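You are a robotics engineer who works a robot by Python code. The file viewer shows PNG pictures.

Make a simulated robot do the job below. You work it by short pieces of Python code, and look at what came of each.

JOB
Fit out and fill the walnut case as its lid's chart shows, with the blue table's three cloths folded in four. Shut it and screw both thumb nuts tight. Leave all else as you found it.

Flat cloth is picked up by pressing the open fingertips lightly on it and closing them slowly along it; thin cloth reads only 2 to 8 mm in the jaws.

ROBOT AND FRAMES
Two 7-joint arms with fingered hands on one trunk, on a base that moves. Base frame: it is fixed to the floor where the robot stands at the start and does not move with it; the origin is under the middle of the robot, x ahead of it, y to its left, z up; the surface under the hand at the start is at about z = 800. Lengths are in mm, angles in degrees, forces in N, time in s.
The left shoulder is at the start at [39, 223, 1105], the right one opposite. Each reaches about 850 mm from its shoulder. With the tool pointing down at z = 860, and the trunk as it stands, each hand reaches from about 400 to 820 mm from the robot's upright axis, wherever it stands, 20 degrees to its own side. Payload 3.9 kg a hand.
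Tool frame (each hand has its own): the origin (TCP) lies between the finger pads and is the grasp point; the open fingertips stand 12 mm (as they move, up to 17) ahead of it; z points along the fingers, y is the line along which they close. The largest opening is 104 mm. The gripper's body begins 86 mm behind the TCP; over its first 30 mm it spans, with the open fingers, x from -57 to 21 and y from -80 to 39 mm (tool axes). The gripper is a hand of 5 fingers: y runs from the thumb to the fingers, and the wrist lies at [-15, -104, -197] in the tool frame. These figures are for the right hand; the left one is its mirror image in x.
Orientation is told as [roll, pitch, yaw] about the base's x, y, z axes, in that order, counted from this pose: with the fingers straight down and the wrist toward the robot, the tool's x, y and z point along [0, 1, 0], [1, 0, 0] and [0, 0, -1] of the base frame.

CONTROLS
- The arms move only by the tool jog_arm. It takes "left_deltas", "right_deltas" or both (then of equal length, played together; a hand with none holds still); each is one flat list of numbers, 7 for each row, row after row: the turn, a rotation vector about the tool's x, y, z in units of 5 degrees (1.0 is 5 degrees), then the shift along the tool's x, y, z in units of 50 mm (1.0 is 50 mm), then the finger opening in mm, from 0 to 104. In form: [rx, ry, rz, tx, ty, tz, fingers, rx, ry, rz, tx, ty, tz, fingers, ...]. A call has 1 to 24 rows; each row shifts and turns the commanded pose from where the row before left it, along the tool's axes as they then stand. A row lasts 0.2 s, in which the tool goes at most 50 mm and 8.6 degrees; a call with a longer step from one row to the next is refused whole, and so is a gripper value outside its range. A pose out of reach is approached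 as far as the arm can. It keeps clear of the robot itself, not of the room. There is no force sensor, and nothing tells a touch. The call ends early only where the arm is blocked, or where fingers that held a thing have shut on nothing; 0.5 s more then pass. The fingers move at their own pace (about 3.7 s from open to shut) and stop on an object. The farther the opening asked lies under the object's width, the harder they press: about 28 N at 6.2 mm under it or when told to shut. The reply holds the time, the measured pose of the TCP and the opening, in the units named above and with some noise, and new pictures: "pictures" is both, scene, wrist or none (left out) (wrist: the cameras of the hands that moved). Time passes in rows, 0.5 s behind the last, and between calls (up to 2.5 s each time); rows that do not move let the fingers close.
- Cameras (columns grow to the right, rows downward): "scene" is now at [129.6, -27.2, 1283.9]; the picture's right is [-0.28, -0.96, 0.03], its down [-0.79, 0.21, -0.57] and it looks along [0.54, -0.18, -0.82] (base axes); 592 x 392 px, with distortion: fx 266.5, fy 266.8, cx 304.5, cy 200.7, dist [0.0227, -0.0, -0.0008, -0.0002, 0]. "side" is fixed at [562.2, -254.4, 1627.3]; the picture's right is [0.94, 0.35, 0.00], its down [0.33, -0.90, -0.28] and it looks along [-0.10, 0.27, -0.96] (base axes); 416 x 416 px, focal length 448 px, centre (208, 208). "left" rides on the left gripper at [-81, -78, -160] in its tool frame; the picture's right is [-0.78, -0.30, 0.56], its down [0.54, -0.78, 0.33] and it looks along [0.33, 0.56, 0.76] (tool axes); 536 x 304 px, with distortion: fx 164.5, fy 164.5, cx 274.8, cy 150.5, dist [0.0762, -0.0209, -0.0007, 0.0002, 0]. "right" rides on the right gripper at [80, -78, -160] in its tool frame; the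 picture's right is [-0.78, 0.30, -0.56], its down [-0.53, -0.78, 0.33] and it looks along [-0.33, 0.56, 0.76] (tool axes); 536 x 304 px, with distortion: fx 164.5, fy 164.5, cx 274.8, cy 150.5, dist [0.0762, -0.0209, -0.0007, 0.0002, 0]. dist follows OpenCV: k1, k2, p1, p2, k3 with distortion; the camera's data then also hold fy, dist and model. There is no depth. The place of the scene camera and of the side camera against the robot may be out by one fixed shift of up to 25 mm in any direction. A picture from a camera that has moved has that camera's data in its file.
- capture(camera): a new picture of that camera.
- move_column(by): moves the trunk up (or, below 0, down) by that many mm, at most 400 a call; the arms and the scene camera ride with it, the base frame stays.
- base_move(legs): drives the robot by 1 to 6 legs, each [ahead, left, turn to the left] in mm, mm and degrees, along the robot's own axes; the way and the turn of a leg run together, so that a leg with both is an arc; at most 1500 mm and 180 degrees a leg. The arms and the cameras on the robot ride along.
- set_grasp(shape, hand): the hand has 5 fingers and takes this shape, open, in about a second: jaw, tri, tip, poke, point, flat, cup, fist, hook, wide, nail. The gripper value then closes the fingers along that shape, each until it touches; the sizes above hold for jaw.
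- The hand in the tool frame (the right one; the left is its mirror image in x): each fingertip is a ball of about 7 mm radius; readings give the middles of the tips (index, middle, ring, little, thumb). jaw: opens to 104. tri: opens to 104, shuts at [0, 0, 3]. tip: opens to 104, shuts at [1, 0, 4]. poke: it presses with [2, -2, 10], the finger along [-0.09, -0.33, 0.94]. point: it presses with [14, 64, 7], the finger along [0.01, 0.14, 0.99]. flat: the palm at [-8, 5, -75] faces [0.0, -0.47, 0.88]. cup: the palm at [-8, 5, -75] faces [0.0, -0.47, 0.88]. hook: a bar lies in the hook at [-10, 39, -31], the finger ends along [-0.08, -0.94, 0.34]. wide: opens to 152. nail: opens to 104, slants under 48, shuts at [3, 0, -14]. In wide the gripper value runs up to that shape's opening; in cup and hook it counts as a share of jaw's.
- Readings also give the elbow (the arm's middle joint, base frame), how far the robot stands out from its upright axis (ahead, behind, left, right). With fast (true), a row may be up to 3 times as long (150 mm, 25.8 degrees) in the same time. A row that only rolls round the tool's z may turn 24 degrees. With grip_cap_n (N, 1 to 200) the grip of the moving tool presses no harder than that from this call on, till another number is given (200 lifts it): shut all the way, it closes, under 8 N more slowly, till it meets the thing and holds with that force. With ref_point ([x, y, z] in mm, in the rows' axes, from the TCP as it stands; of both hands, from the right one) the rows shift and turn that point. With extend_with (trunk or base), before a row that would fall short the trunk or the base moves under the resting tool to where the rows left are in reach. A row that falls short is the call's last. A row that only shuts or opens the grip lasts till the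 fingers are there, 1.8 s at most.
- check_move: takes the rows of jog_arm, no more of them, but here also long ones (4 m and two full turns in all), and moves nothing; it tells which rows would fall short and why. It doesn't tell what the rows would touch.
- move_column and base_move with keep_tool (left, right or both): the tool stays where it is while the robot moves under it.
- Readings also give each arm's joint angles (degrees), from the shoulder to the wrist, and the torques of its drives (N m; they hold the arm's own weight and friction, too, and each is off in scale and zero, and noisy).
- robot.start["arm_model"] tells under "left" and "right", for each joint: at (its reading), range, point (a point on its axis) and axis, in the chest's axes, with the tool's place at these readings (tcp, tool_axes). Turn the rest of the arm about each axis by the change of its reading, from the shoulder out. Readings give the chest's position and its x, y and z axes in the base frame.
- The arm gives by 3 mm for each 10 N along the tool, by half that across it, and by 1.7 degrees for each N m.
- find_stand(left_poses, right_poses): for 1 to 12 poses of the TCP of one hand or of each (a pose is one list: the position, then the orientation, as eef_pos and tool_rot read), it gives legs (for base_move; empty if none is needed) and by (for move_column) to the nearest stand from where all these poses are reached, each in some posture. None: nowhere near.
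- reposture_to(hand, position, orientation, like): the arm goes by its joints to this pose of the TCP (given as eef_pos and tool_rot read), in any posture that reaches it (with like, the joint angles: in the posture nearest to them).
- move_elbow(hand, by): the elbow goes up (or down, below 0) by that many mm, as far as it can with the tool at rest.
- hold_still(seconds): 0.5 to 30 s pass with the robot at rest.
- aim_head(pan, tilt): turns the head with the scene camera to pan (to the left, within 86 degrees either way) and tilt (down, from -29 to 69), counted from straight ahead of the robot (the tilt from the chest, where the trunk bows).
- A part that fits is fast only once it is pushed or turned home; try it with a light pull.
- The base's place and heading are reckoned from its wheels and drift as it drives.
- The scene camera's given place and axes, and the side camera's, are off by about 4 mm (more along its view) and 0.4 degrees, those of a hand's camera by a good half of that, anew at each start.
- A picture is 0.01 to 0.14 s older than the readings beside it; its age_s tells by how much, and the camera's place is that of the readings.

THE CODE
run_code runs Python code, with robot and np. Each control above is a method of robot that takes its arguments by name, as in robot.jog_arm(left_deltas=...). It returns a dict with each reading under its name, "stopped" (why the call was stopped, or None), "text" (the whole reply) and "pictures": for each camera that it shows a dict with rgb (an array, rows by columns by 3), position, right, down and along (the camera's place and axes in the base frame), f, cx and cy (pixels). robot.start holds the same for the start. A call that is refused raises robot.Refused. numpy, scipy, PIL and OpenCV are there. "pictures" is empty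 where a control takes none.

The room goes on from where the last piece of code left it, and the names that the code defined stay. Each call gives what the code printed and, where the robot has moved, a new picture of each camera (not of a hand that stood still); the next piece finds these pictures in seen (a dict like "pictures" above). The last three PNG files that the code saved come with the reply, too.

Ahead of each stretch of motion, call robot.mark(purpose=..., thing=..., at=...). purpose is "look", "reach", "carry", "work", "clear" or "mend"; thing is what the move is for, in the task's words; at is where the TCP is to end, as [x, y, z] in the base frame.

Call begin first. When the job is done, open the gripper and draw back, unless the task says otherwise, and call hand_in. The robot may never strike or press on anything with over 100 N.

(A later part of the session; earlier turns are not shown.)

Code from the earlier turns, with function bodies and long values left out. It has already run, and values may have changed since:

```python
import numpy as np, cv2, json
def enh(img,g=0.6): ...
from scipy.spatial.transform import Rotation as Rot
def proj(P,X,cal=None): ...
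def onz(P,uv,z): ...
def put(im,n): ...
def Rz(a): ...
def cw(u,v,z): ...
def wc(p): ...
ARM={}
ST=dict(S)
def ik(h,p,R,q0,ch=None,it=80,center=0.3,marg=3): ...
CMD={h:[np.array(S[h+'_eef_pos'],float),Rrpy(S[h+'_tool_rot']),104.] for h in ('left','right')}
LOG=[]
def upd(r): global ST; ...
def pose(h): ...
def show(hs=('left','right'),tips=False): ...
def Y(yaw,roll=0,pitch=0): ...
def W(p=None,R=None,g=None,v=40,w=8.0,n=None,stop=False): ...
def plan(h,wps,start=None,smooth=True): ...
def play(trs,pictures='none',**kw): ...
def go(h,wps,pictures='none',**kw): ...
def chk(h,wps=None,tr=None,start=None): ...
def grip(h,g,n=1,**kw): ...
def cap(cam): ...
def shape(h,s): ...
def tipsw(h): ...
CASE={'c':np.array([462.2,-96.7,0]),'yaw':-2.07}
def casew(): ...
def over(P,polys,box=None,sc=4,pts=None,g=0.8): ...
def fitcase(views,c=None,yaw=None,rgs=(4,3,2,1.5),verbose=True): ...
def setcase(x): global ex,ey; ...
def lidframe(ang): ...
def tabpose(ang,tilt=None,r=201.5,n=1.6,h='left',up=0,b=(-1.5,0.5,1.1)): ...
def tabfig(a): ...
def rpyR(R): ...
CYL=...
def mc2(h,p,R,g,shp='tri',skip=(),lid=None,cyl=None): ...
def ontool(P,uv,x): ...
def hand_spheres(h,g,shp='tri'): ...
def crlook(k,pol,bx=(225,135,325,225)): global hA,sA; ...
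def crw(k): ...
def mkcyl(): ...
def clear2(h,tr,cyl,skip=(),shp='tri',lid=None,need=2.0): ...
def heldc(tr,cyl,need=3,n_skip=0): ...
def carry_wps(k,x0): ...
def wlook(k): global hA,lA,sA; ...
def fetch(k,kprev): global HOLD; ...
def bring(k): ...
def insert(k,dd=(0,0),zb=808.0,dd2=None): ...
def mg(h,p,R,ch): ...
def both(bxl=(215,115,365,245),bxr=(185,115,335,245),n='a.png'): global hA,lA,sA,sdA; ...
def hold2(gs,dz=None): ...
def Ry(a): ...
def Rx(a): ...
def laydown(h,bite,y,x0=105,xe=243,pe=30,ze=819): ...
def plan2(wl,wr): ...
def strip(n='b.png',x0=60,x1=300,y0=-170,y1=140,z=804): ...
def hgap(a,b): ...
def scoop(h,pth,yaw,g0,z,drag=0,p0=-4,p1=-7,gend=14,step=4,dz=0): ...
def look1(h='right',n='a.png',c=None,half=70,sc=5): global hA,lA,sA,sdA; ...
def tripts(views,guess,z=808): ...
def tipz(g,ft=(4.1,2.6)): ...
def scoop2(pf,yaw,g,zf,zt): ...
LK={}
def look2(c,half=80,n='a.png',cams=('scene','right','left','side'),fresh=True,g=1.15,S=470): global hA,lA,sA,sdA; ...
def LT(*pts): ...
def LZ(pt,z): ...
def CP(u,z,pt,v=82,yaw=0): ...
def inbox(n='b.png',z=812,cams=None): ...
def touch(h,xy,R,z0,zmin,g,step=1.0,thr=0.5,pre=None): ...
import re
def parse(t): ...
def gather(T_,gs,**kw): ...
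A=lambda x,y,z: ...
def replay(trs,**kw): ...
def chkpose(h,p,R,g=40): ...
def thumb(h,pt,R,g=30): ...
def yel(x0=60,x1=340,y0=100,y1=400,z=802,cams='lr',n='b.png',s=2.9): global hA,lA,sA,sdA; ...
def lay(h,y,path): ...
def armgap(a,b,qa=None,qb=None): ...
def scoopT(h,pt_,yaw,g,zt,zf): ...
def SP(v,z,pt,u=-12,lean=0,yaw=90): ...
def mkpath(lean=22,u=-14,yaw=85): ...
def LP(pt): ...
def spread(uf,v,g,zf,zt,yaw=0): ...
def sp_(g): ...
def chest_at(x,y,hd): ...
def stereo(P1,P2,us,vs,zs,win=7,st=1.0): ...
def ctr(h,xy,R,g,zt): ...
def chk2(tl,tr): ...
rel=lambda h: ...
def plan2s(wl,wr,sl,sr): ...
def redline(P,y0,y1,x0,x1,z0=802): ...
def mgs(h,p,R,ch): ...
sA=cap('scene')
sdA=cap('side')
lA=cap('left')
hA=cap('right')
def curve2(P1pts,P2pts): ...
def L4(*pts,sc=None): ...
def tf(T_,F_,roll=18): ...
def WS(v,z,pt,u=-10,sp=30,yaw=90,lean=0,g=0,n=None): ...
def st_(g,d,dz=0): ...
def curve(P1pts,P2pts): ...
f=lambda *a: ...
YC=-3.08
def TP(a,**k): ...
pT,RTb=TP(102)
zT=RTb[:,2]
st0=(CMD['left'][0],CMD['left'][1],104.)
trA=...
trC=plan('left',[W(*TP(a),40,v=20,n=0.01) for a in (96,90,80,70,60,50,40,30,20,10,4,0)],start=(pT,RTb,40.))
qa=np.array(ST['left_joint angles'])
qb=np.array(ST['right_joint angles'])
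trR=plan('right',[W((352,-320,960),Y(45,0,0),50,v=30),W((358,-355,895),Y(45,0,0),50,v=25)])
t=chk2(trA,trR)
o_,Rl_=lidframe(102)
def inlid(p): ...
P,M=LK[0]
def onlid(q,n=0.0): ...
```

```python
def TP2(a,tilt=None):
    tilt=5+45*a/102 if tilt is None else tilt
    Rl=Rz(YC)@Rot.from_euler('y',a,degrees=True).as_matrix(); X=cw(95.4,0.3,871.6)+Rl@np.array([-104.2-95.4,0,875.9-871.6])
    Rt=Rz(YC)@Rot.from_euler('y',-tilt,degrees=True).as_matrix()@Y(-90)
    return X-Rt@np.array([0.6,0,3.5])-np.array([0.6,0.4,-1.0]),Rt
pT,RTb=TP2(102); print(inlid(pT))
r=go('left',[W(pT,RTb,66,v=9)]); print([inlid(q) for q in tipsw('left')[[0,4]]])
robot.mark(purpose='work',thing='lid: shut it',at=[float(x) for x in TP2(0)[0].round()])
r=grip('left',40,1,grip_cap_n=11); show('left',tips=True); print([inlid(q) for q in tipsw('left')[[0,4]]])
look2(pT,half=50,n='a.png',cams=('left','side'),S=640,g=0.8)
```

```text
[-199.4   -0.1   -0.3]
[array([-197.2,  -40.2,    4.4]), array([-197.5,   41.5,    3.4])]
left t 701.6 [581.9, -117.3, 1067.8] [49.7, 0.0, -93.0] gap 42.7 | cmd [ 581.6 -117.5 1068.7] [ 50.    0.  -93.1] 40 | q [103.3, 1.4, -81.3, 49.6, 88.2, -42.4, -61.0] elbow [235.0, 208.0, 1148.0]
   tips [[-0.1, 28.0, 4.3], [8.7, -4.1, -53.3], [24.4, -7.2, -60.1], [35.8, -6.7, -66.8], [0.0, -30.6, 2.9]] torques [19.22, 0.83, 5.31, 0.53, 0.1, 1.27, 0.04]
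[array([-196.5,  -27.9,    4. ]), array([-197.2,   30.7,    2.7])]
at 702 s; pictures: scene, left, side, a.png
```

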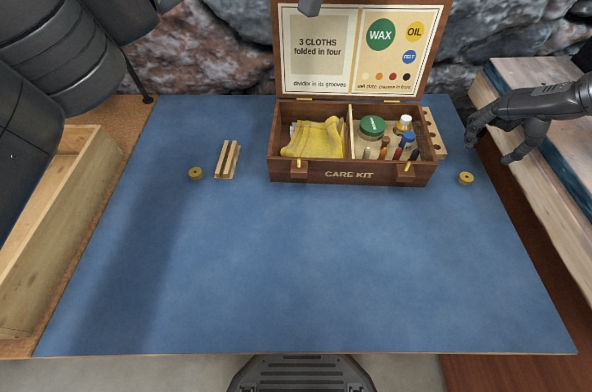

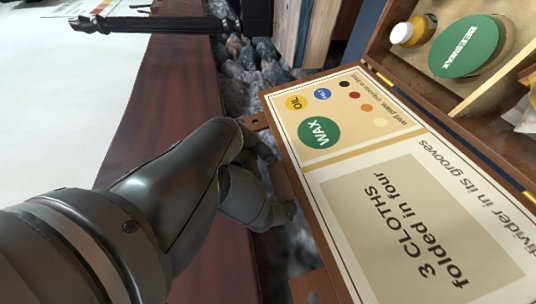

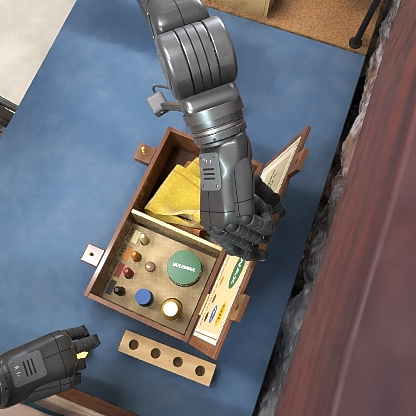

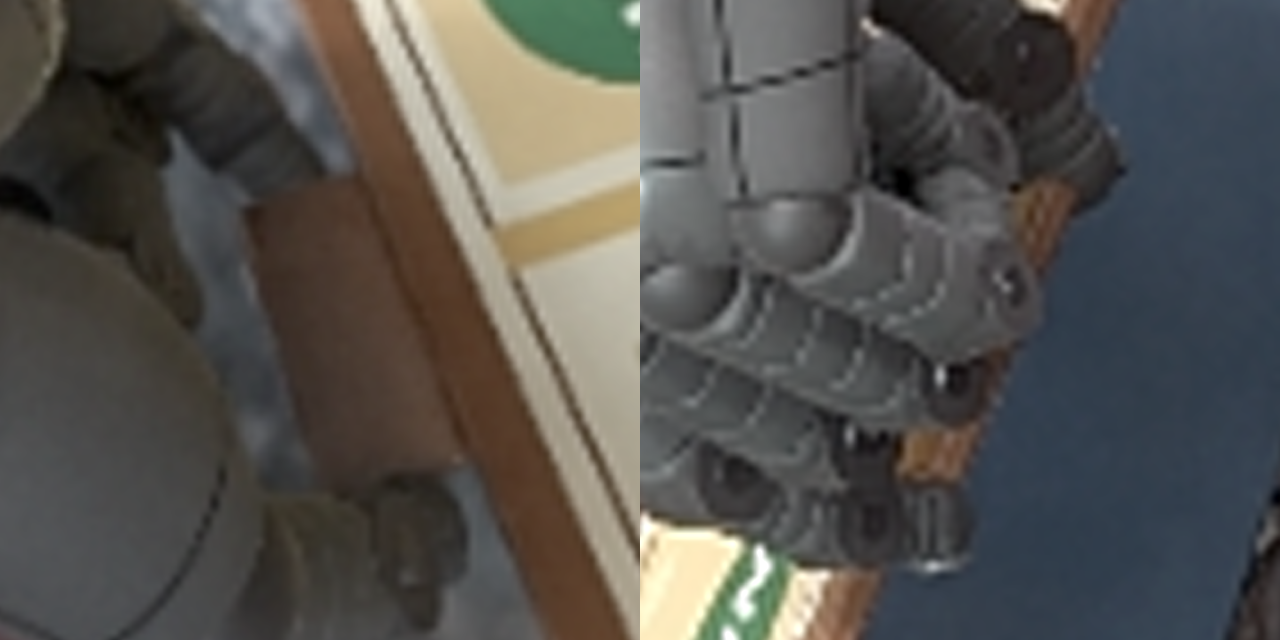

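```python
for i,t in enumerate(LOG):
    if re.search(r'left_shape[^a-z]*tip',t):
        m=re.search(r'left_finger_gap\D*([\d.]+)',t); m2=re.search(r'left_fingertips[^\n]*',t); m3=re.search(r'left_eef_pos[^\n]{0,40}',t)
        print(i,m.group(1),m3.group(0)[:45],m2.group(0)[:130])
r=upd(robot.hold_still(seconds=0.5)) if False else None
lA=cap('left'); put(np.hstack([over(lA,tabfig(102),(230,130,320,240),9,pts=tipsw('left'),g=0.6)]),'b.png')
```

```text
48 74.4 left_eef_pos: [338.8, -103.2, 901.3] left_fingertips: [[0.1, 43.2, 4.0], [8.1, -4.1, -46.2], [24.5, -7.1, -54.6], [37.4, -7.2, -60.7], [0.9, -44.2, 3.1]]
49 58.9 left_eef_pos: [339.9, -102.1, 878.3] left_fingertips: [[-0.6, 36.1, 4.6], [8.9, -4.6, -47.0], [25.1, -7.0, -55.1], [36.1, -8.2, -61.5], [-0.1, -36.0, 3.2]]
50 42.9 left_eef_pos: [340.0, -102.3, 878.3] left_fingertips: [[-0.5, 29.5, 4.4], [8.8, -3.9, -51.8], [24.9, -7.2, -60.2], [35.8, -7.8, -66.5], [-0.4, -31.0, 2.6]]
51 43.3 left_eef_pos: [352.7, -103.3, 947.0] left_fingertips: [[0.2, 28.2, 4.1], [9.8, -2.3, -59.2], [25.1, -3.5, -66.2], [37.3, -5.5, -69.5], [-0.4, -31.0, 2.6]]
52 43.3 left_eef_pos: [579.0, -117.0, 1073.8] left_fingertips: [[-1.5, 27.9, 3.3], [9.8, -2.3, -59.2], [25.1, -3.5, -66.2], [37.3, -5.5, -69.5], [-0.9, -31.6, 3.1]]
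53 43.5 left_eef_pos: [584.2, -117.5, 1073.0] left_fingertips: [[-1.5, 27.9, 3.3], [9.8, -2.3, -59.2], [25.1, -3.5, -66.2], [37.3, -5.5, -69.5], [-0.9, -31.6, 3.1]]
54 65.2 left_eef_pos: [584.4, -117.7, 1072.8] left_fingertips: [[0.4, 38.2, 4.0], [9.2, -2.4, -47.5], [25.3, -6.7, -55.8], [36.3, -8.0, -62.7], [-0.3, -38.4, 3.2]]
55 65.3 left_eef_pos: [568.7, -106.6, 1104.3] left_fingertips: [[0.4, 38.2, 4.0], [9.7, -4.0, -46.7], [24.7, -6.3, -55.2], [36.0, -7.5, -61.1], [-0.3, -38.4, 3.2]]
56 65.3 left_eef_pos: [418.3, 215.8, 1011.1] left_fingertips: [[0.4, 38.2, 4.0], [9.7, -4.0, -46.7], [24.7, -6.3, -55.2], [36.0, -7.5, -61.1], [-0.3, -38.4, 3.2]]
57 65.3 left_eef_pos: [418.3, 215.8, 1011.1] left_fingertips: [[0.4, 38.2, 4.0], [9.7, -4.0, -46.7], [24.7, -6.3, -55.2], [36.0, -7.5, -61.1], [-0.3, -38.4, 3.2]]
58 65.3 left_eef_pos: [418.3, 215.7, 1011.1] left_fingertips: [[0.4, 38.2, 4.0], [9.7, -4.0, -46.7], [24.7, -6.3, -55.2], [36.0, -7.5, -61.1], [-0.3, -38.4, 3.2]]
59 65.3 left_eef_pos: [418.3, 215.8, 1011.1] left_fingertips: [[0.4, 38.2, 4.0], [9.7, -4.0, -46.7], [24.7, -6.3, -55.2], [36.0, -7.5, -61.1], [-0.3, -38.4, 3.2]]
60 65.3 left_eef_pos: [418.3, 215.7, 1011.1] left_fingertips: [[0.4, 38.2, 4.0], [9.7, -4.0, -46.7], [24.7, -6.3, -55.2], [36.0, -7.5, -61.1], [-0.3, -38.4, 3.2]]
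61 65.3 left_eef_pos: [418.7, 215.7, 1011.1] left_fingertips: [[0.4, 38.2, 4.0], [9.7, -4.0, -46.7], [24.7, -6.3, -55.2], [36.0, -7.5, -61.1], [-0.3, -38.4, 3.2]]
62 65.3 left_eef_pos: [418.6, 215.5, 1011.0] left_fingertips: [[0.4, 38.2, 4.0], [9.7, -4.0, -46.7], [24.7, -6.3, -55.2], [36.0, -7.5, -61.1], [-0.3, -38.4, 3.2]]
63 65.3 left_eef_pos: [418.7, 215.6, 1011.0] left_fingertips: [[0.4, 38.2, 4.0], [9.7, -4.0, -46.7], [24.7, -6.3, -55.2], [36.0, -7.5, -61.1], [-0.3, -38.4, 3.2]]
64 65.3 left_eef_pos: [418.7, 215.6, 1011.0] left_fingertips: [[0.4, 38.2, 4.0], [9.7, -4.0, -46.7], [24.7, -6.3, -55.2], [36.0, -7.5, -61.1], [-0.3, -38.4, 3.2]]
65 65.3 left_eef_pos: [418.5, 215.8, 1010.9] left_fingertips: [[0.4, 38.2, 4.0], [9.7, -4.0, -46.7], [24.7, -6.3, -55.2], [36.0, -7.5, -61.1], [-0.3, -38.4, 3.2]]
66 65.3 left_eef_pos: [418.5, 215.8, 1011.0] left_fingertips: [[0.4, 38.2, 4.0], [9.7, -4.0, -46.7], [24.7, -6.3, -55.2], [36.0, -7.5, -61.1], [-0.3, -38.4, 3.2]]
67 65.3 left_eef_pos: [418.5, 215.8, 1011.0] left_fingertips: [[0.4, 38.2, 4.0], [9.7, -4.0, -46.7], [24.7, -6.3, -55.2], [36.0, -7.5, -61.1], [-0.3, -38.4, 3.2]]
68 65.3 left_eef_pos: [418.3, 215.7, 1011.1] left_fingertips: [[0.4, 38.2, 4.0], [9.7, -4.0, -46.7], [24.7, -6.3, -55.2], [36.0, -7.5, -61.1], [-0.3, -38.4, 3.2]]
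69 65.3 left_eef_pos: [418.6, 215.5, 1011.0] left_fingertips: [[0.4, 38.2, 4.0], [9.7, -4.0, -46.7], [24.7, -6.3, -55.2], [36.0, -7.5, -61.1], [-0.3, -38.4, 3.2]]
70 65.3 left_eef_pos: [418.5, 215.5, 1011.1] left_fingertips: [[0.4, 38.2, 4.0], [9.7, -4.0, -46.7], [24.7, -6.3, -55.2], [36.0, -7.5, -61.1], [-0.3, -38.4, 3.2]]
71 65.3 left_eef_pos: [418.0, 215.6, 1011.2] left_fingertips: [[0.4, 38.2, 4.0], [9.7, -4.0, -46.7], [24.7, -6.3, -55.2], [36.0, -7.5, -61.1], [-0.3, -38.4, 3.2]]
72 65.3 left_eef_pos: [418.1, 215.7, 1011.2] left_fingertips: [[0.4, 38.2, 4.0], [9.7, -4.0, -46.7], [24.7, -6.3, -55.2], [36.0, -7.5, -61.1], [-0.3, -38.4, 3.2]]
73 65.3 left_eef_pos: [418.0, 215.6, 1011.2] left_fingertips: [[0.4, 38.2, 4.0], [9.7, -4.0, -46.7], [24.7, -6.3, -55.2], [36.0, -7.5, -61.1], [-0.3, -38.4, 3.2]]
74 65.3 left_eef_pos: [418.0, 215.6, 1011.2] left_fingertips: [[0.4, 38.2, 4.0], [9.7, -4.0, -46.7], [24.7, -6.3, -55.2], [36.0, -7.5, -61.1], [-0.3, -38.4, 3.2]]
75 65.3 left_eef_pos: [418.4, 215.4, 1011.2] left_fingertips: [[0.4, 38.2, 4.0], [9.7, -4.0, -46.7], [24.7, -6.3, -55.2], [36.0, -7.5, -61.1], [-0.3, -38.4, 3.2]]
76 65.3 left_eef_pos: [418.4, 215.5, 1011.2] left_fingertips: [[0.4, 38.2, 4.0], [9.7, -4.0, -46.7], [24.7, -6.3, -55.2], [36.0, -7.5, -61.1], [-0.3, -38.4, 3.2]]
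77 65.3 left_eef_pos: [418.4, 216.0, 1011.0] left_fingertips: [[0.4, 38.2, 4.0], [9.7, -4.0, -46.7], [24.7, -6.3, -55.2], [36.0, -7.5, -61.1], [-0.3, -38.4, 3.2]]
78 65.3 left_eef_pos: [418.4, 216.0, 1010.9] left_fingertips: [[0.4, 38.2, 4.0], [9.7, -4.0, -46.7], [24.7, -6.3, -55.2], [36.0, -7.5, -61.1], [-0.3, -38.4, 3.2]]
79 65.3 left_eef_pos: [418.4, 216.0, 1011.0] left_fingertips: [[0.4, 38.2, 4.0], [9.7, -4.0, -46.7], [24.7, -6.3, -55.2], [36.0, -7.5, -61.1], [-0.3, -38.4, 3.2]]
80 65.3 left_eef_pos: [418.1, 215.8, 1011.2] left_fingertips: [[0.4, 38.2, 4.0], [9.7, -4.0, -46.7], [24.7, -6.3, -55.2], [36.0, -7.5, -61.1], [-0.3, -38.4, 3.2]]
81 65.3 left_eef_pos: [418.2, 215.4, 1011.3] left_fingertips: [[0.4, 38.2, 4.0], [9.7, -4.0, -46.7], [24.7, -6.3, -55.2], [36.0, -7.5, -61.1], [-0.3, -38.4, 3.2]]
82 65.3 left_eef_pos: [418.1, 215.5, 1011.3] left_fingertips: [[0.4, 38.2, 4.0], [9.7, -4.0, -46.7], [24.7, -6.3, -55.2], [36.0, -7.5, -61.1], [-0.3, -38.4, 3.2]]
83 65.3 left_eef_pos: [418.1, 215.7, 1011.2] left_fingertips: [[0.4, 38.2, 4.0], [9.7, -4.0, -46.7], [24.7, -6.3, -55.2], [36.0, -7.5, -61.1], [-0.3, -38.4, 3.2]]
84 65.3 left_eef_pos: [418.2, 215.7, 1011.2] left_fingertips: [[0.4, 38.2, 4.0], [9.7, -4.0, -46.7], [24.7, -6.3, -55.2], [36.0, -7.5, -61.1], [-0.3, -38.4, 3.2]]
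85 65.3 left_eef_pos: [418.1, 215.7, 1011.2] left_fingertips: [[0.4, 38.2, 4.0], [9.7, -4.0, -46.7], [24.7, -6.3, -55.2], [36.0, -7.5, -61.1], [-0.3, -38.4, 3.2]]
86 65.3 left_eef_pos: [418.1, 215.7, 1011.2] left_fingertips: [[0.4, 38.2, 4.0], [9.7, -4.0, -46.7], [24.7, -6.3, -55.2], [36.0, -7.5, -61.1], [-0.3, -38.4, 3.2]]
257 72.3 left_eef_pos: [565.4, -116.6, 1086.7] left_fingertips: [[0.5, 42.8, 3.7], [9.1, -3.5, -47.0], [25.6, -7.1, -55.4], [36.4, -7.6, -61.4], [0.8, -43.9, 3.3]]
258 66.2 left_eef_pos: [582.0, -117.4, 1068.2] left_fingertips: [[0.3, 40.2, 4.6], [9.1, -3.5, -47.0], [25.6, -7.1, -55.4], [36.4, -7.6, -61.4], [0.2, -41.5, 3.4]]
259 42.7 left_eef_pos: [581.9, -117.3, 1067.8] left_fingertips: [[-0.1, 28.0, 4.3], [8.7, -4.1, -53.3], [24.4, -7.2, -60.1], [35.8, -6.7, -66.8], [0.0, -30.6, 2.9]]
at 702 s; pictures: b.png
```

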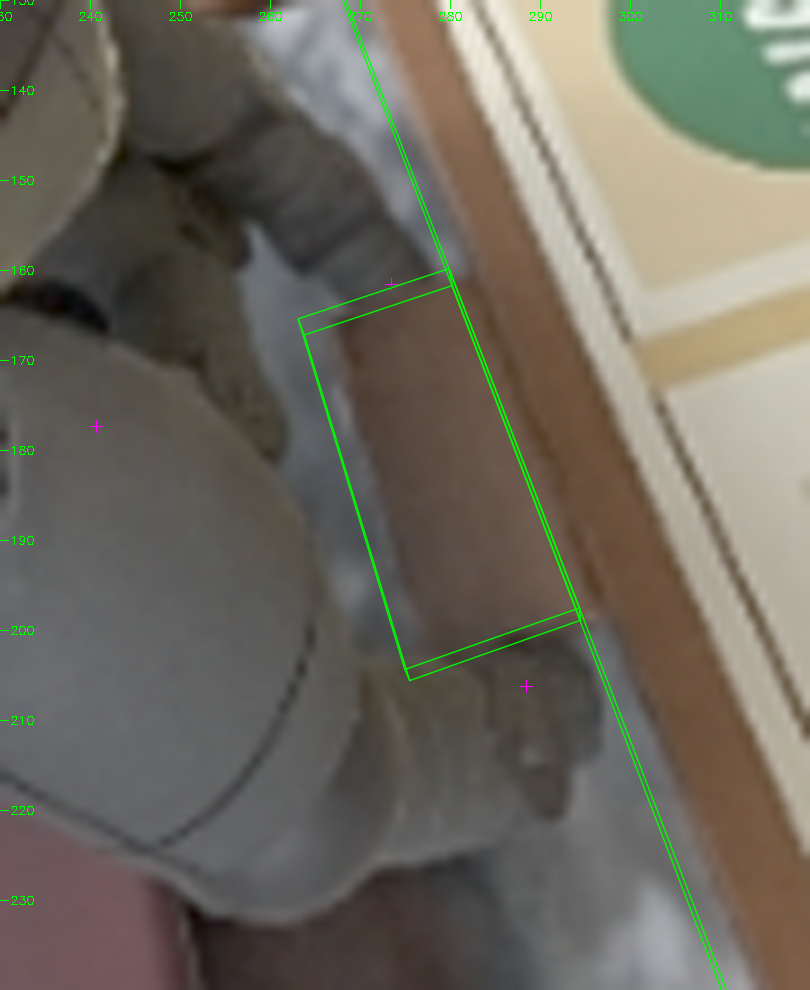

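```python
trC=plan('left',[W(*TP2(a),40,v=(10 if a>92 else 19),n=0.01) for a in (99,95,90,85,80,75,70,65,60,55,50,45,40,35,30,25,20,15,11)])
t=chk('left',tr=trC); print(len(trC),t[:30]); assert t.startswith('every')
r=play({'left':trC}); show('left',tips=True)
look2(cw(-105,0,890),half=140,n='a.png')
print(fitcase([sA]))
```

```text
20 every row is in reach
left fin
left t 706.0 [343.6, -104.0, 917.5] [9.7, 0.0, -92.9] gap 44.3 | cmd [ 343.  -104.7  918.3] [  9.9   0.  -93.1] 40.0 | q [97.3, 15.9, -89.4, 90.8, 95.2, -53.0, -22.3] elbow [231.0, 290.0, 1110.0]
   tips [[-0.5, 28.4, 4.3], [9.1, -3.6, -57.6], [25.2, -4.5, -65.4], [37.4, -6.0, -71.4], [0.0, -30.6, 2.9]] torques [15.81, 0.35, 7.65, 0.92, 0.33, 0.91, 0.12]
case [444.55, -107.08, -3.0] [48] px 0.25
[ 444.6 -107.1   -3. ]
at 706 s; pictures: scene, left, side, a.png
```

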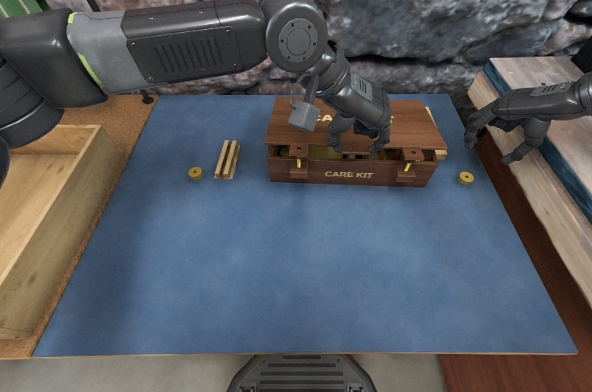

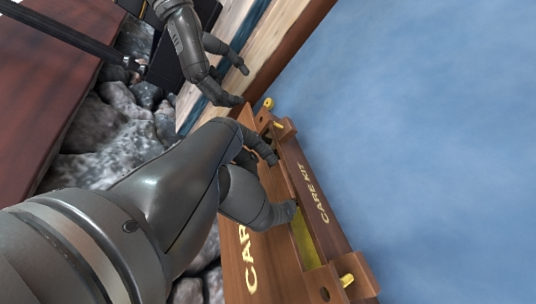

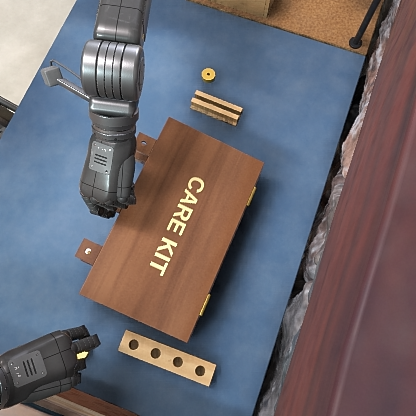

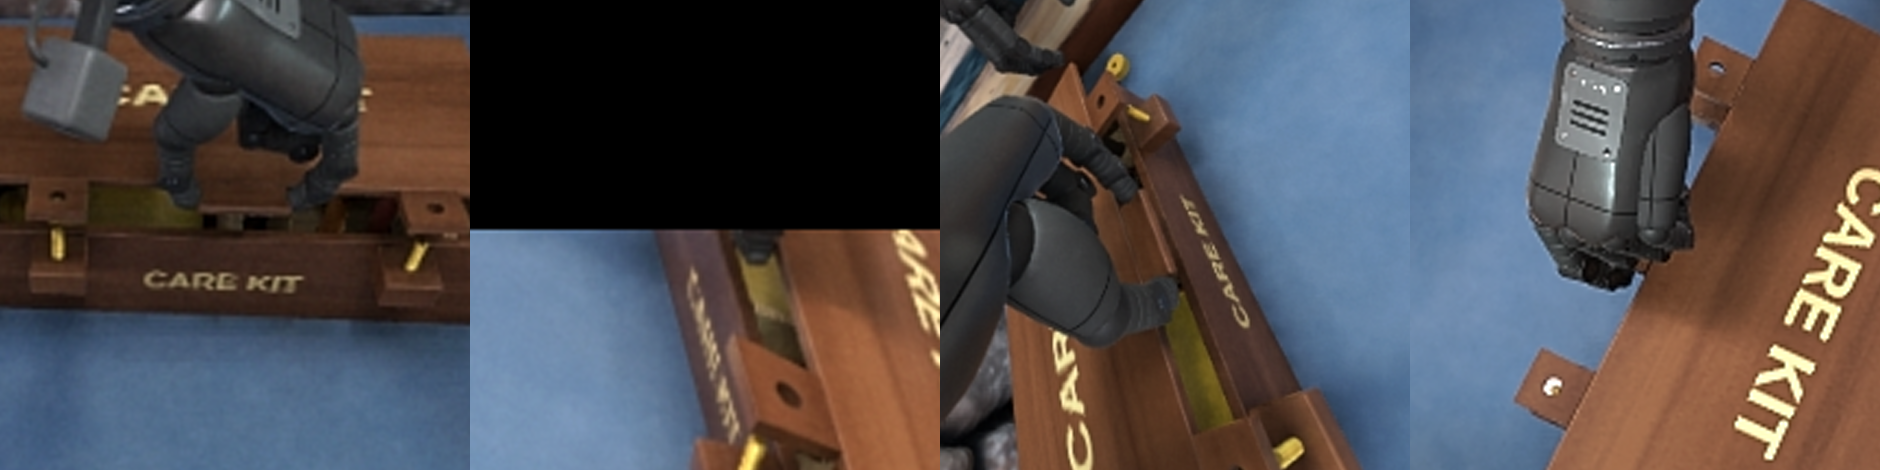

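```python
trC=plan('left',[W(*TP2(a),40,v=(10 if a>3 else 5),n=0.01) for a in (8,5,2.5,1,-0.2)]); trC+=[trC[-1]]
r=play({'left':trC}); show('left',tips=True); print([wc(q).round(1) for q in tipsw('left')[[0,4]]])
p,R,g=CMD['left']
robot.mark(purpose='clear',thing='lid',at=[335,0,960])
tl=[(p,R,48.),(p,R,54.),(p,R,60.)]+plan('left',[W(p+[-2,0,30],R,66,v=15),W((335,-30,950),Y(-75,0,0),80,v=30),W((350,120,945),Y(-50,0,0),96,v=38)],start=(p,R,60.))
t=chk('left',tr=tl); print(t[:30]); assert t.startswith('every')
r=replay({'left':tl})
look2(cw(-105,0,880),half=150,n='a.png')
print(fitcase([sA]),fitcase([sdA]))
```

```text
left t 707.9 [339.5, -103.8, 880.9] [4.9, -0.1, -93.1] gap 44.5 | cmd [ 338.8 -104.5  879.6] [  4.9   0.  -93.1] 40.0 | q [92.5, 15.0, -89.5, 87.2, 97.3, -53.3, -25.9] elbow [232.0, 285.0, 1084.0]
   tips [[-0.5, 28.4, 4.3], [9.1, -3.6, -57.6], [25.2, -4.5, -65.4], [37.4, -6.0, -71.4], [0.0, -30.6, 2.9]] torques [14.52, -0.91, 6.04, 0.95, 0.37, 0.35, 0.0]
[array([-105.1,  -27.8,  876.6]), array([-104.7,   31.2,  878. ])]
every row is in reach
left fin
case [444.33, -108.83, -3.02] [55] px 0.23
case [443.03, -112.02, -3.37] [54] px 0.23
[ 444.3 -108.8   -3. ] [ 443.  -112.    -3.4]
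at 712 s; pictures: scene, left, side, a.png
```

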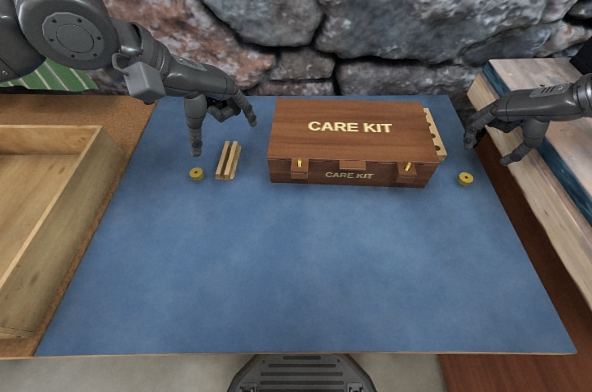

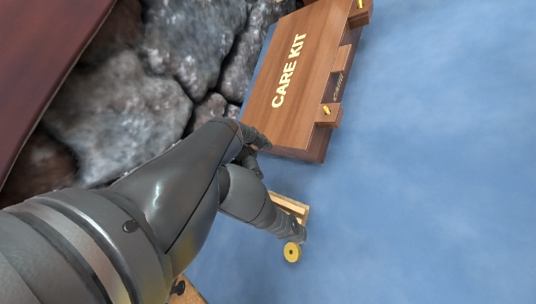

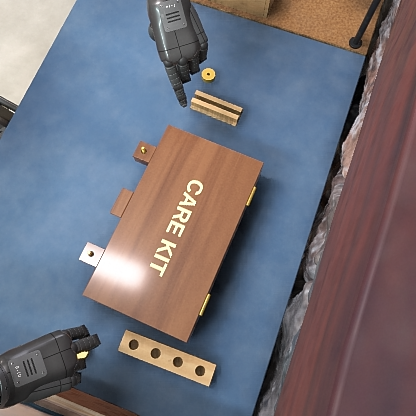

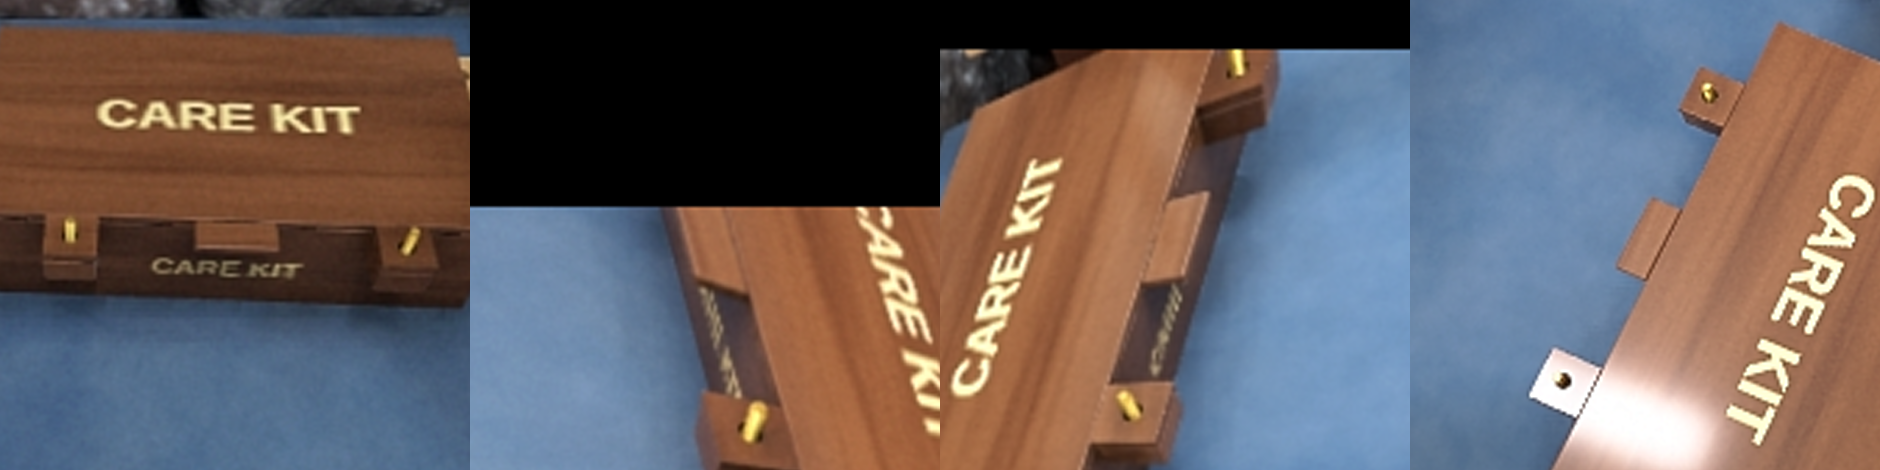

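```python
def multi(items,n,S=300,g=1.0):
    """items: (picture, centre, half) -> row of tiles; returns tile maps"""
    ims=[]; maps=[]
    for P,c,half in items:
        c=np.array(c,float); uv=proj(P,[c])[0]; d=np.linalg.norm(c-np.array(P['position'])); r=half*P['f']/d
        M=np.array([[2*r/S,0,uv[0]-r-0.5],[0,2*r/S,uv[1]-r-0.5]]); maps.append((P,M))
        ims.append(cv2.warpAffine(enh(P['rgb'],g),M,(S,S),flags=cv2.INTER_CUBIC|cv2.WARP_INVERSE_MAP))
    put(np.hstack(ims),n); LK.clear(); LK['S']=S
    for i,m in enumerate(maps): LK[i]=m
    return dict(LK)
SL=cw(-110.5,100,888); SR=cw(-110.5,-100,888); NL=np.array([379.3,223.1,810]); NR=np.array([361.2,-359.1,810])
KA=multi([(sA,SL,22),(sdA,SL,22),(lA,SL,22),(sA,SR,22),(sdA,SR,22),(hA,SR,22)],'a.png',S=320)
KB=multi([(sA,NL,25),(sdA,NL,25),(lA,NL,25),(sA,NR,25),(hA,NR,25)],'b.png',S=380)
print(SL,SR)
```

```text
[339.3  -4.2 888. ] [ 328.6 -203.9  888. ]
at 712 s; pictures: a.png, b.png
```

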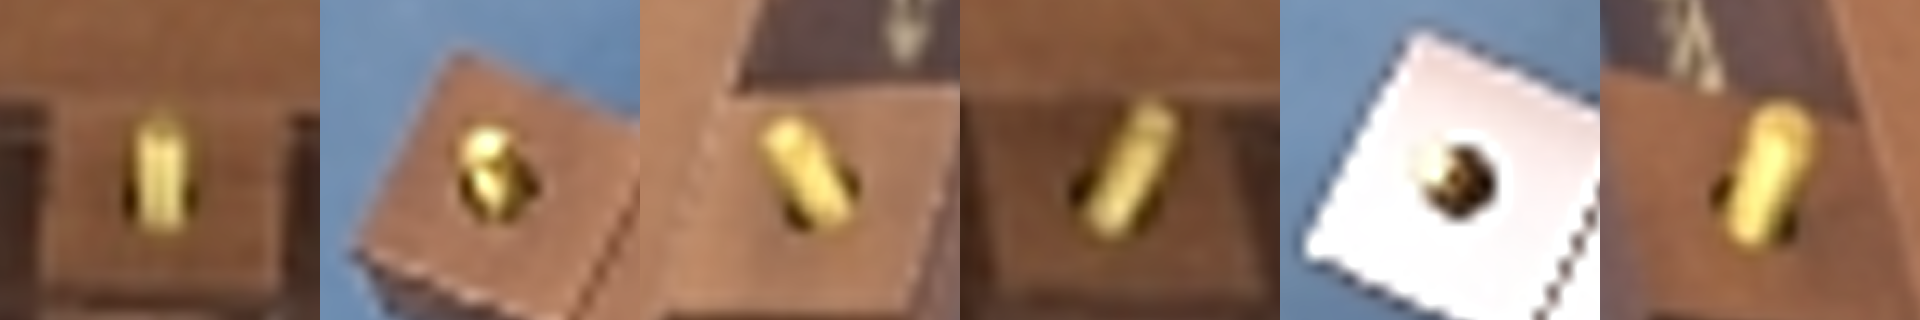

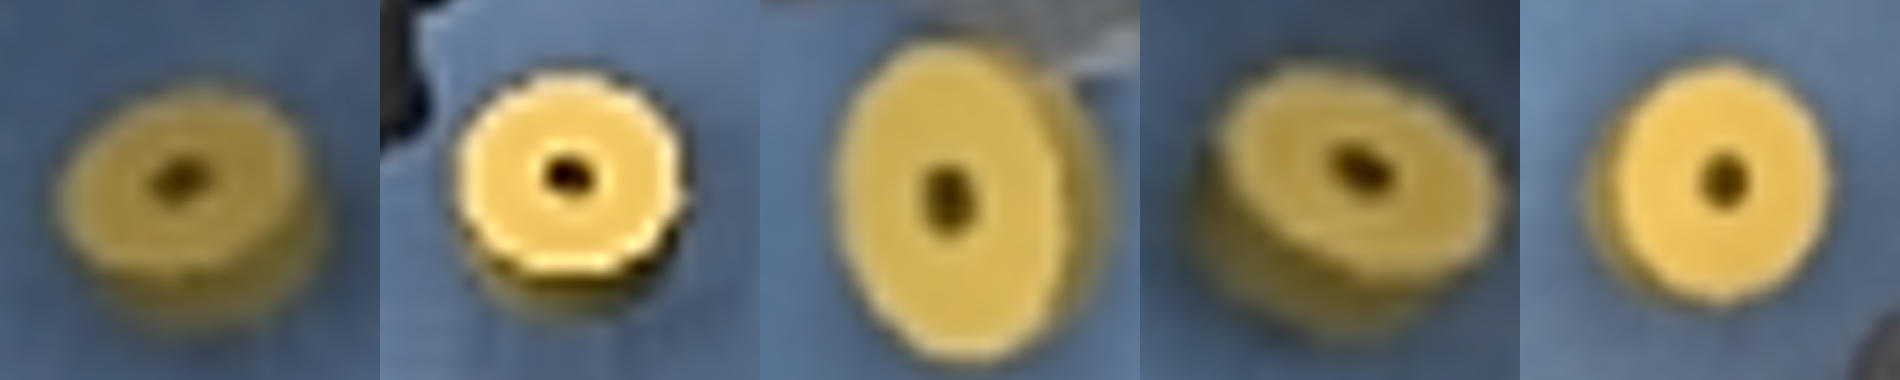

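```python
def useK(K): LK.clear(); LK.update(K)
useK(KA)
print('L tip',f((162,135),(482,143),(783,135)),'hole',f((162,197),(500,186),(822,195)))
print('R tip',f((1155,120),(1432,160),(1785,123)),'hole',f((1115,197),(1458,183),(1755,205)))
print('L hole z878',[LZ(q,878).round(1) for q in ((162,197),(500,186),(822,195))],'R',[LZ(q,878).round(1) for q in ((1115,197),(1458,183),(1755,205))])
useK(KB)
print('NL',f((182,181),(569,175),(949,200)),[LZ(q,813.5).round(1) for q in ((182,181),(569,175),(949,200))])
print('NR',f((1362,170),(1725,181)),[LZ(q,813.5).round(1) for q in ((1362,170),(1725,181))])
print('diam',np.linalg.norm(LZ((455,175),813.5)-LZ((686,175),813.5)),np.linalg.norm(LZ((1725,60),813.5)-LZ((1725,304),813.5)))
print(ST['chest position'],ST['chest axes'])
for h in ('left','right'): print(h,[j['range'] for j in robot.start['arm_model'][h]['joints']] if 'joints' in robot.start['arm_model'][h] else robot.start['arm_model'][h].keys())
```

```text
L tip (array([339.8,  -4.3, 893.1]), 0.3) hole (array([340. ,  -4.2, 879.3]), 0.5)
R tip (array([ 329.3, -205.1,  895.3]), 0.5) hole (array([ 329.3, -205. ,  881.4]), 0.4)
L hole z878 [array([341.7,  -4.3, 878. ]), array([340.3,  -3.2, 878. ]), array([339.8,  -5. , 878. ])] R [array([ 331.2, -207.1,  878. ]), array([ 328.9, -205.1,  878. ]), array([ 331.1, -201.6,  878. ])]
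NL (array([378.7, 223.6, 811.9]), 0.2) [array([377.8, 222.5, 813.5]), array([379.2, 222.9, 813.5]), array([377.5, 222.9, 813.5])]
NR (array([ 360.1, -358.7,  816.2]), 0.4) [array([ 361.1, -360.8,  813.5]), array([ 361.8, -358.7,  813.5])]
diam 28.860838134193134 29.608728272438693
[-129.5, -2.6, 1107.9] [[0.9947, -0.0049, -0.1028], [0.005, 1.0, 0.0007], [0.1028, -0.0012, 0.9947]]
left dict_keys(['at', 'range', 'point', 'axis', 'slides', 'tcp', 'tool_axes'])
right dict_keys(['at', 'range', 'point', 'axis', 'slides', 'tcp', 'tool_axes'])
at 712 s; pictures: none, as the robot has not moved
```

```python
STL=np.array([339.8,-4.3,893.]); STR=np.array([329.3,-205.0,893.])
print(ARM['left']['rng'].tolist())
for h,S_ in (('left',STL),('right',STR),('left',STR),('right',STL)):
    q0=np.array(ST[h+'_joint angles']); y0=-40 if h=='left' else 40
    q0,e,m=ik(h,S_,Y(y0),q0,None,it=300); out={y0:(round(e),round(m))}
    for sg in (1,-1):
        q=q0.copy()
        for k in range(1,20):
            y=y0+sg*10*k; q,e,m=ik(h,S_,Y(y),q,None,it=200); out[y]=(round(e),round(m))
            if e>3: break
    print(h,S_,[(y,out[y][1] if out[y][0]<2 else 'X') for y in sorted(out)])
for h,S_,ys in (('left',STL,(70,60,45,30,0,-40,-80,-110,-130,-150,-170)),('right',STR,(170,150,130,110,80,40,0,-30,-45,-60,-70))):
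    y0=-40 if h=='left' else 40
    for seq in (sorted([y for y in ys if y>=y0]),sorted([y for y in ys if y<=y0],reverse=True)):
        tr=[(S_+[0,0,40],Y(y0),40.)]+[(S_,Y(y),40.) for y in seq]
        print(h,seq,chk(h,tr=tr).split('\n')[0][:420])
```

```text
[[-66.0, 170.0], [-23.0, 147.0], [-147.0, 147.0], [2.0, 144.0], [-164.0, 164.0], [-115.0, 115.0], [-172.0, 172.0]]
left [339.8  -4.3 893. ] [(-230, 'X'), (-220, 4), (-210, 5), (-200, 7), (-190, 9), (-180, 13), (-170, 16), (-160, 21), (-150, 26), (-140, 31), (-130, 33), (-120, 39), (-110, 46), (-100, 50), (-90, 50), (-80, 46), (-70, 42), (-60, 38), (-50, 35), (-40, 33), (-30, 31), (-20, 31), (-10, 31), (0, 32), (10, 33), (20, 32), (30, 28), (40, 25), (50, 22), (60, 19), (70, 16), (80, 14), (90, 12), (100, 7), (110, 3), (120, 'X'), (130, 'X')]
right [ 329.3 -205.   893. ] [(-130, 'X'), (-120, 'X'), (-110, 3), (-100, 8), (-90, 13), (-80, 19), (-70, 21), (-60, 23), (-50, 25), (-40, 22), (-30, 19), (-20, 18), (-10, 17), (0, 17), (10, 18), (20, 20), (30, 22), (40, 25), (50, 29), (60, 33), (70, 37), (80, 42), (90, 44), (100, 38), (110, 33), (120, 32), (130, 29), (140, 26), (150, 22), (160, 19), (170, 17), (180, 15), (190, 13), (200, 11), (210, 9), (220, 3), (230, 'X')]
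left [ 329.3 -205.   893. ] [(-140, 'X'), (-130, 5), (-120, 11), (-110, 15), (-100, 18), (-90, 20), (-80, 21), (-70, 22), (-60, 22), (-50, 21), (-40, 19), (-30, 17), (-20, 14), (-10, 11), (0, 7), (10, 4), (20, 'X')]
right [339.8  -4.3 893. ] [(-130, 'X'), (-120, 'X'), (-110, 3), (-100, 7), (-90, 12), (-80, 14), (-70, 17), (-60, 19), (-50, 22), (-40, 25), (-30, 28), (-20, 32), (-10, 33), (0, 32), (10, 31), (20, 31), (30, 31), (40, 33), (50, 35), (60, 38), (70, 42), (80, 46), (90, 51), (100, 47), (110, 41), (120, 35), (130, 33), (140, 31), (150, 25), (160, 21), (170, 16), (180, 12), (190, 9), (200, 7), (210, 5), (220, 4), (230, 'X')]
left [-40, 0, 30, 45, 60, 70] every row is in reach
left [-40, -80, -110, -130, -150, -170] every row is in reach
right [40, 80, 110, 130, 150, 170] every row is in reach
right [40, 0, -30, -45, -60, -70] every row is in reach
at 712 s; pictures: scene, side
```

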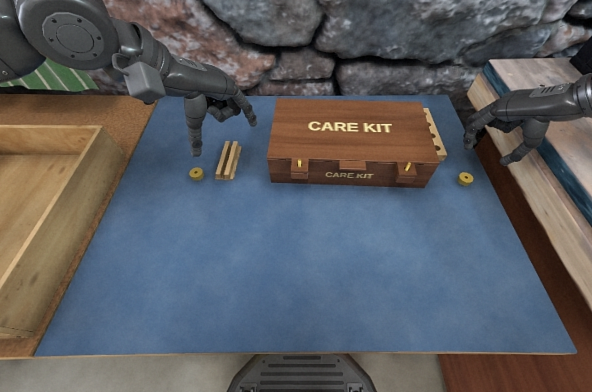

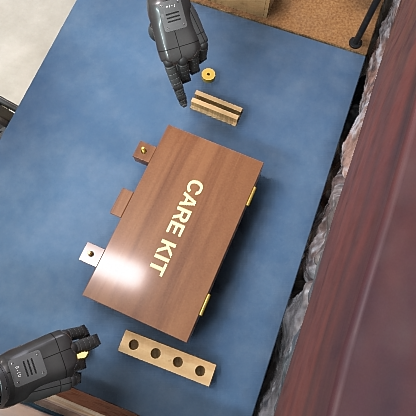

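```python
NL=np.array([378.3,223.0,813.5]); RN=Y(10,0,0)
pN=NL+[0,0,0.3]-RN[:,1]*0.9; print(pN)
robot.mark(purpose='reach',thing='left thumb nut',at=[float(x) for x in pN.round()])
shape('left','tri')
tl=plan('left',[W((372,205,900),Y(-8,0,0),62,v=25),W(pN+[0,0,24],RN,48,v=18)])
clear2('left',tl,CYL,lid=0); print(mc2('left',pN,RN,48,lid=0)[:3]); t=chk('left',tr=tl); assert t.startswith('every')
r=play({'left':tl}); show('left',tips=True)
lA=cap('left'); sA=cap('scene'); sdA=cap('side')
KB=multi([(sA,NL,45),(sdA,NL,45),(lA,NL,45)],'a.png',S=600)
```

```text
[377.4 222.8 813.8]
{}
[(32.4, 'drack', 'finger'), (107.4, 'lid', 'cam'), (113.0, 'front', 'cam')]
left t 716.4 [377.6, 224.0, 837.0] [0.3, 0.2, 9.9] gap 47.0 | cmd [377.4 222.8 837.8] [ 0.  0. 10.] 48.0 | q [93.2, 54.6, -99.5, 116.3, 46.2, -72.0, 81.8] elbow [117.0, 476.0, 1089.0]
   tips [[-8.7, 31.5, 4.5], [8.3, 30.9, 3.8], [25.1, -5.8, -54.3], [37.2, -8.1, -61.1], [-0.3, -32.1, 3.2]] torques [12.66, 0.27, 6.7, 0.91, -0.74, 0.05, 0.11]
at 716 s; pictures: scene, left, side, a.png
```

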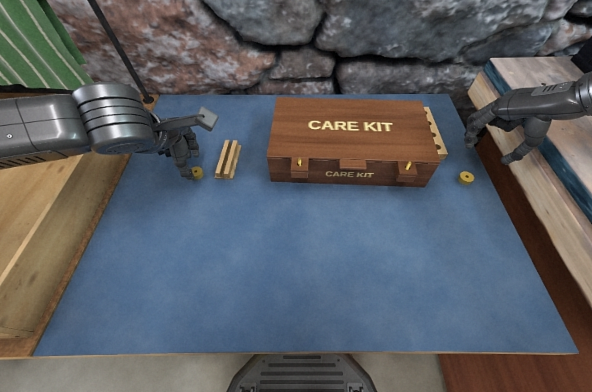

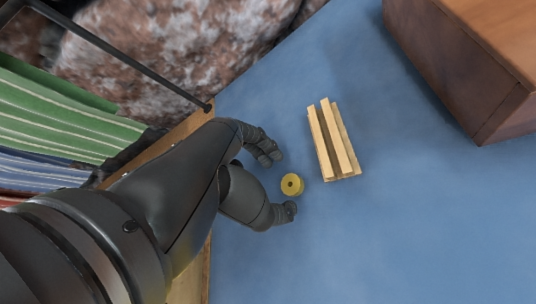

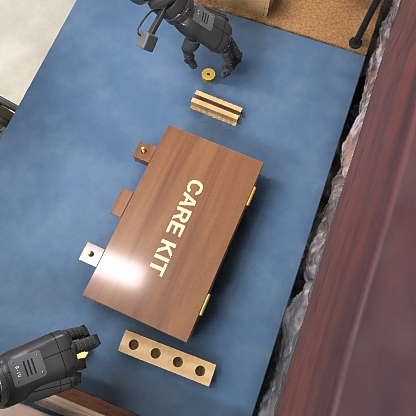

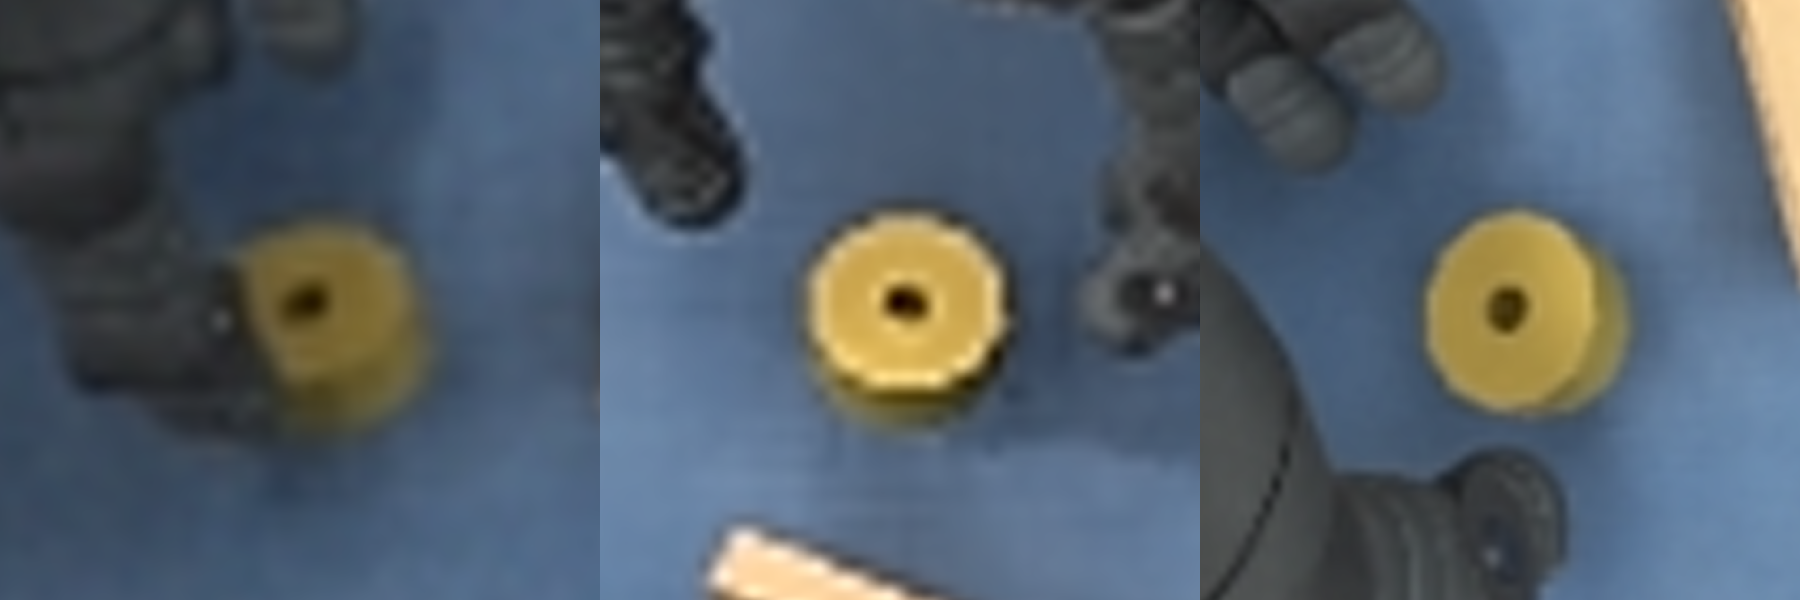

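```python
print(f((306,302),(905,301),(1508,309)),[LZ((1508,309),z).round(1) for z in (812,813.5,815)])
print('right edge top',LZ((1596,290),813.5),'bottom',LZ((1631,305),800), 'diam',np.linalg.norm(LZ((1520,210),813.5)-LZ((1505,412),813.5)))
c=LZ((1508,309),813.5); b=pose('left')[0]-CMD['left'][0]; print('bias',b)
pN=np.array([c[0],c[1],813.8])-RN[:,1]*0.9-np.array([0.3,0.8,-0.5])
assert np.linalg.norm(c[:2]-NL[:2])<3
r=go('left',[W(pN,RN,44,v=10)]); print(pose('left')[0],tipsw('left')[[0,1,4]].round(1).tolist())
r=replay({'left':[(pN,RN,float(g)) for g in (39,34,29,24,20,20)]},grip_cap_n=15); show('left',tips=True); print(tipsw('left')[[0,1,4]].round(1).tolist())
lA=cap('left'); sA=cap('scene'); sdA=cap('side')
KB=multi([(sA,NL,35),(sdA,NL,35),(lA,NL,35)],'a.png',S=600)
```

```text
(array([377.9, 223.1, 812. ]), 0.5) [array([377.1, 222.8, 812. ]), array([376.6, 222. , 813.5]), array([376.1, 221.3, 815. ])]
right edge top [375.  208.  813.5] bottom [375.5 208.8 800. ] diam 28.847166343549176
bias [ 0.2  1.2 -0.8]
[376.4 221.8 812.9] [[406.5, 219.3, 808.7], [403.7, 236.1, 807.9], [346.6, 216.5, 809.8]]
left t 719.7 [376.4, 221.8, 812.9] [0.3, 0.1, 9.9] gap 22.6 | cmd [375.5 221.1 814.3] [ 0.  0. 10.] 20.0 | q [90.1, 53.8, -100.2, 115.4, 42.6, -70.5, 83.6] elbow [120.0, 473.0, 1078.0]
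   tips [[-9.5, 18.0, 3.7], [9.5, 19.0, 3.0], [25.0, -6.5, -63.7], [35.8, -7.1, -69.0], [-1.2, -15.5, 2.5]] torques [13.05, 1.58, 6.34, 1.14, -0.66, 0.13, 0.04]
[[395.8, 215.6, 809.1], [393.5, 234.4, 809.9], [361.3, 218.0, 810.4]]
at 720 s; pictures: scene, left, side, a.png
```

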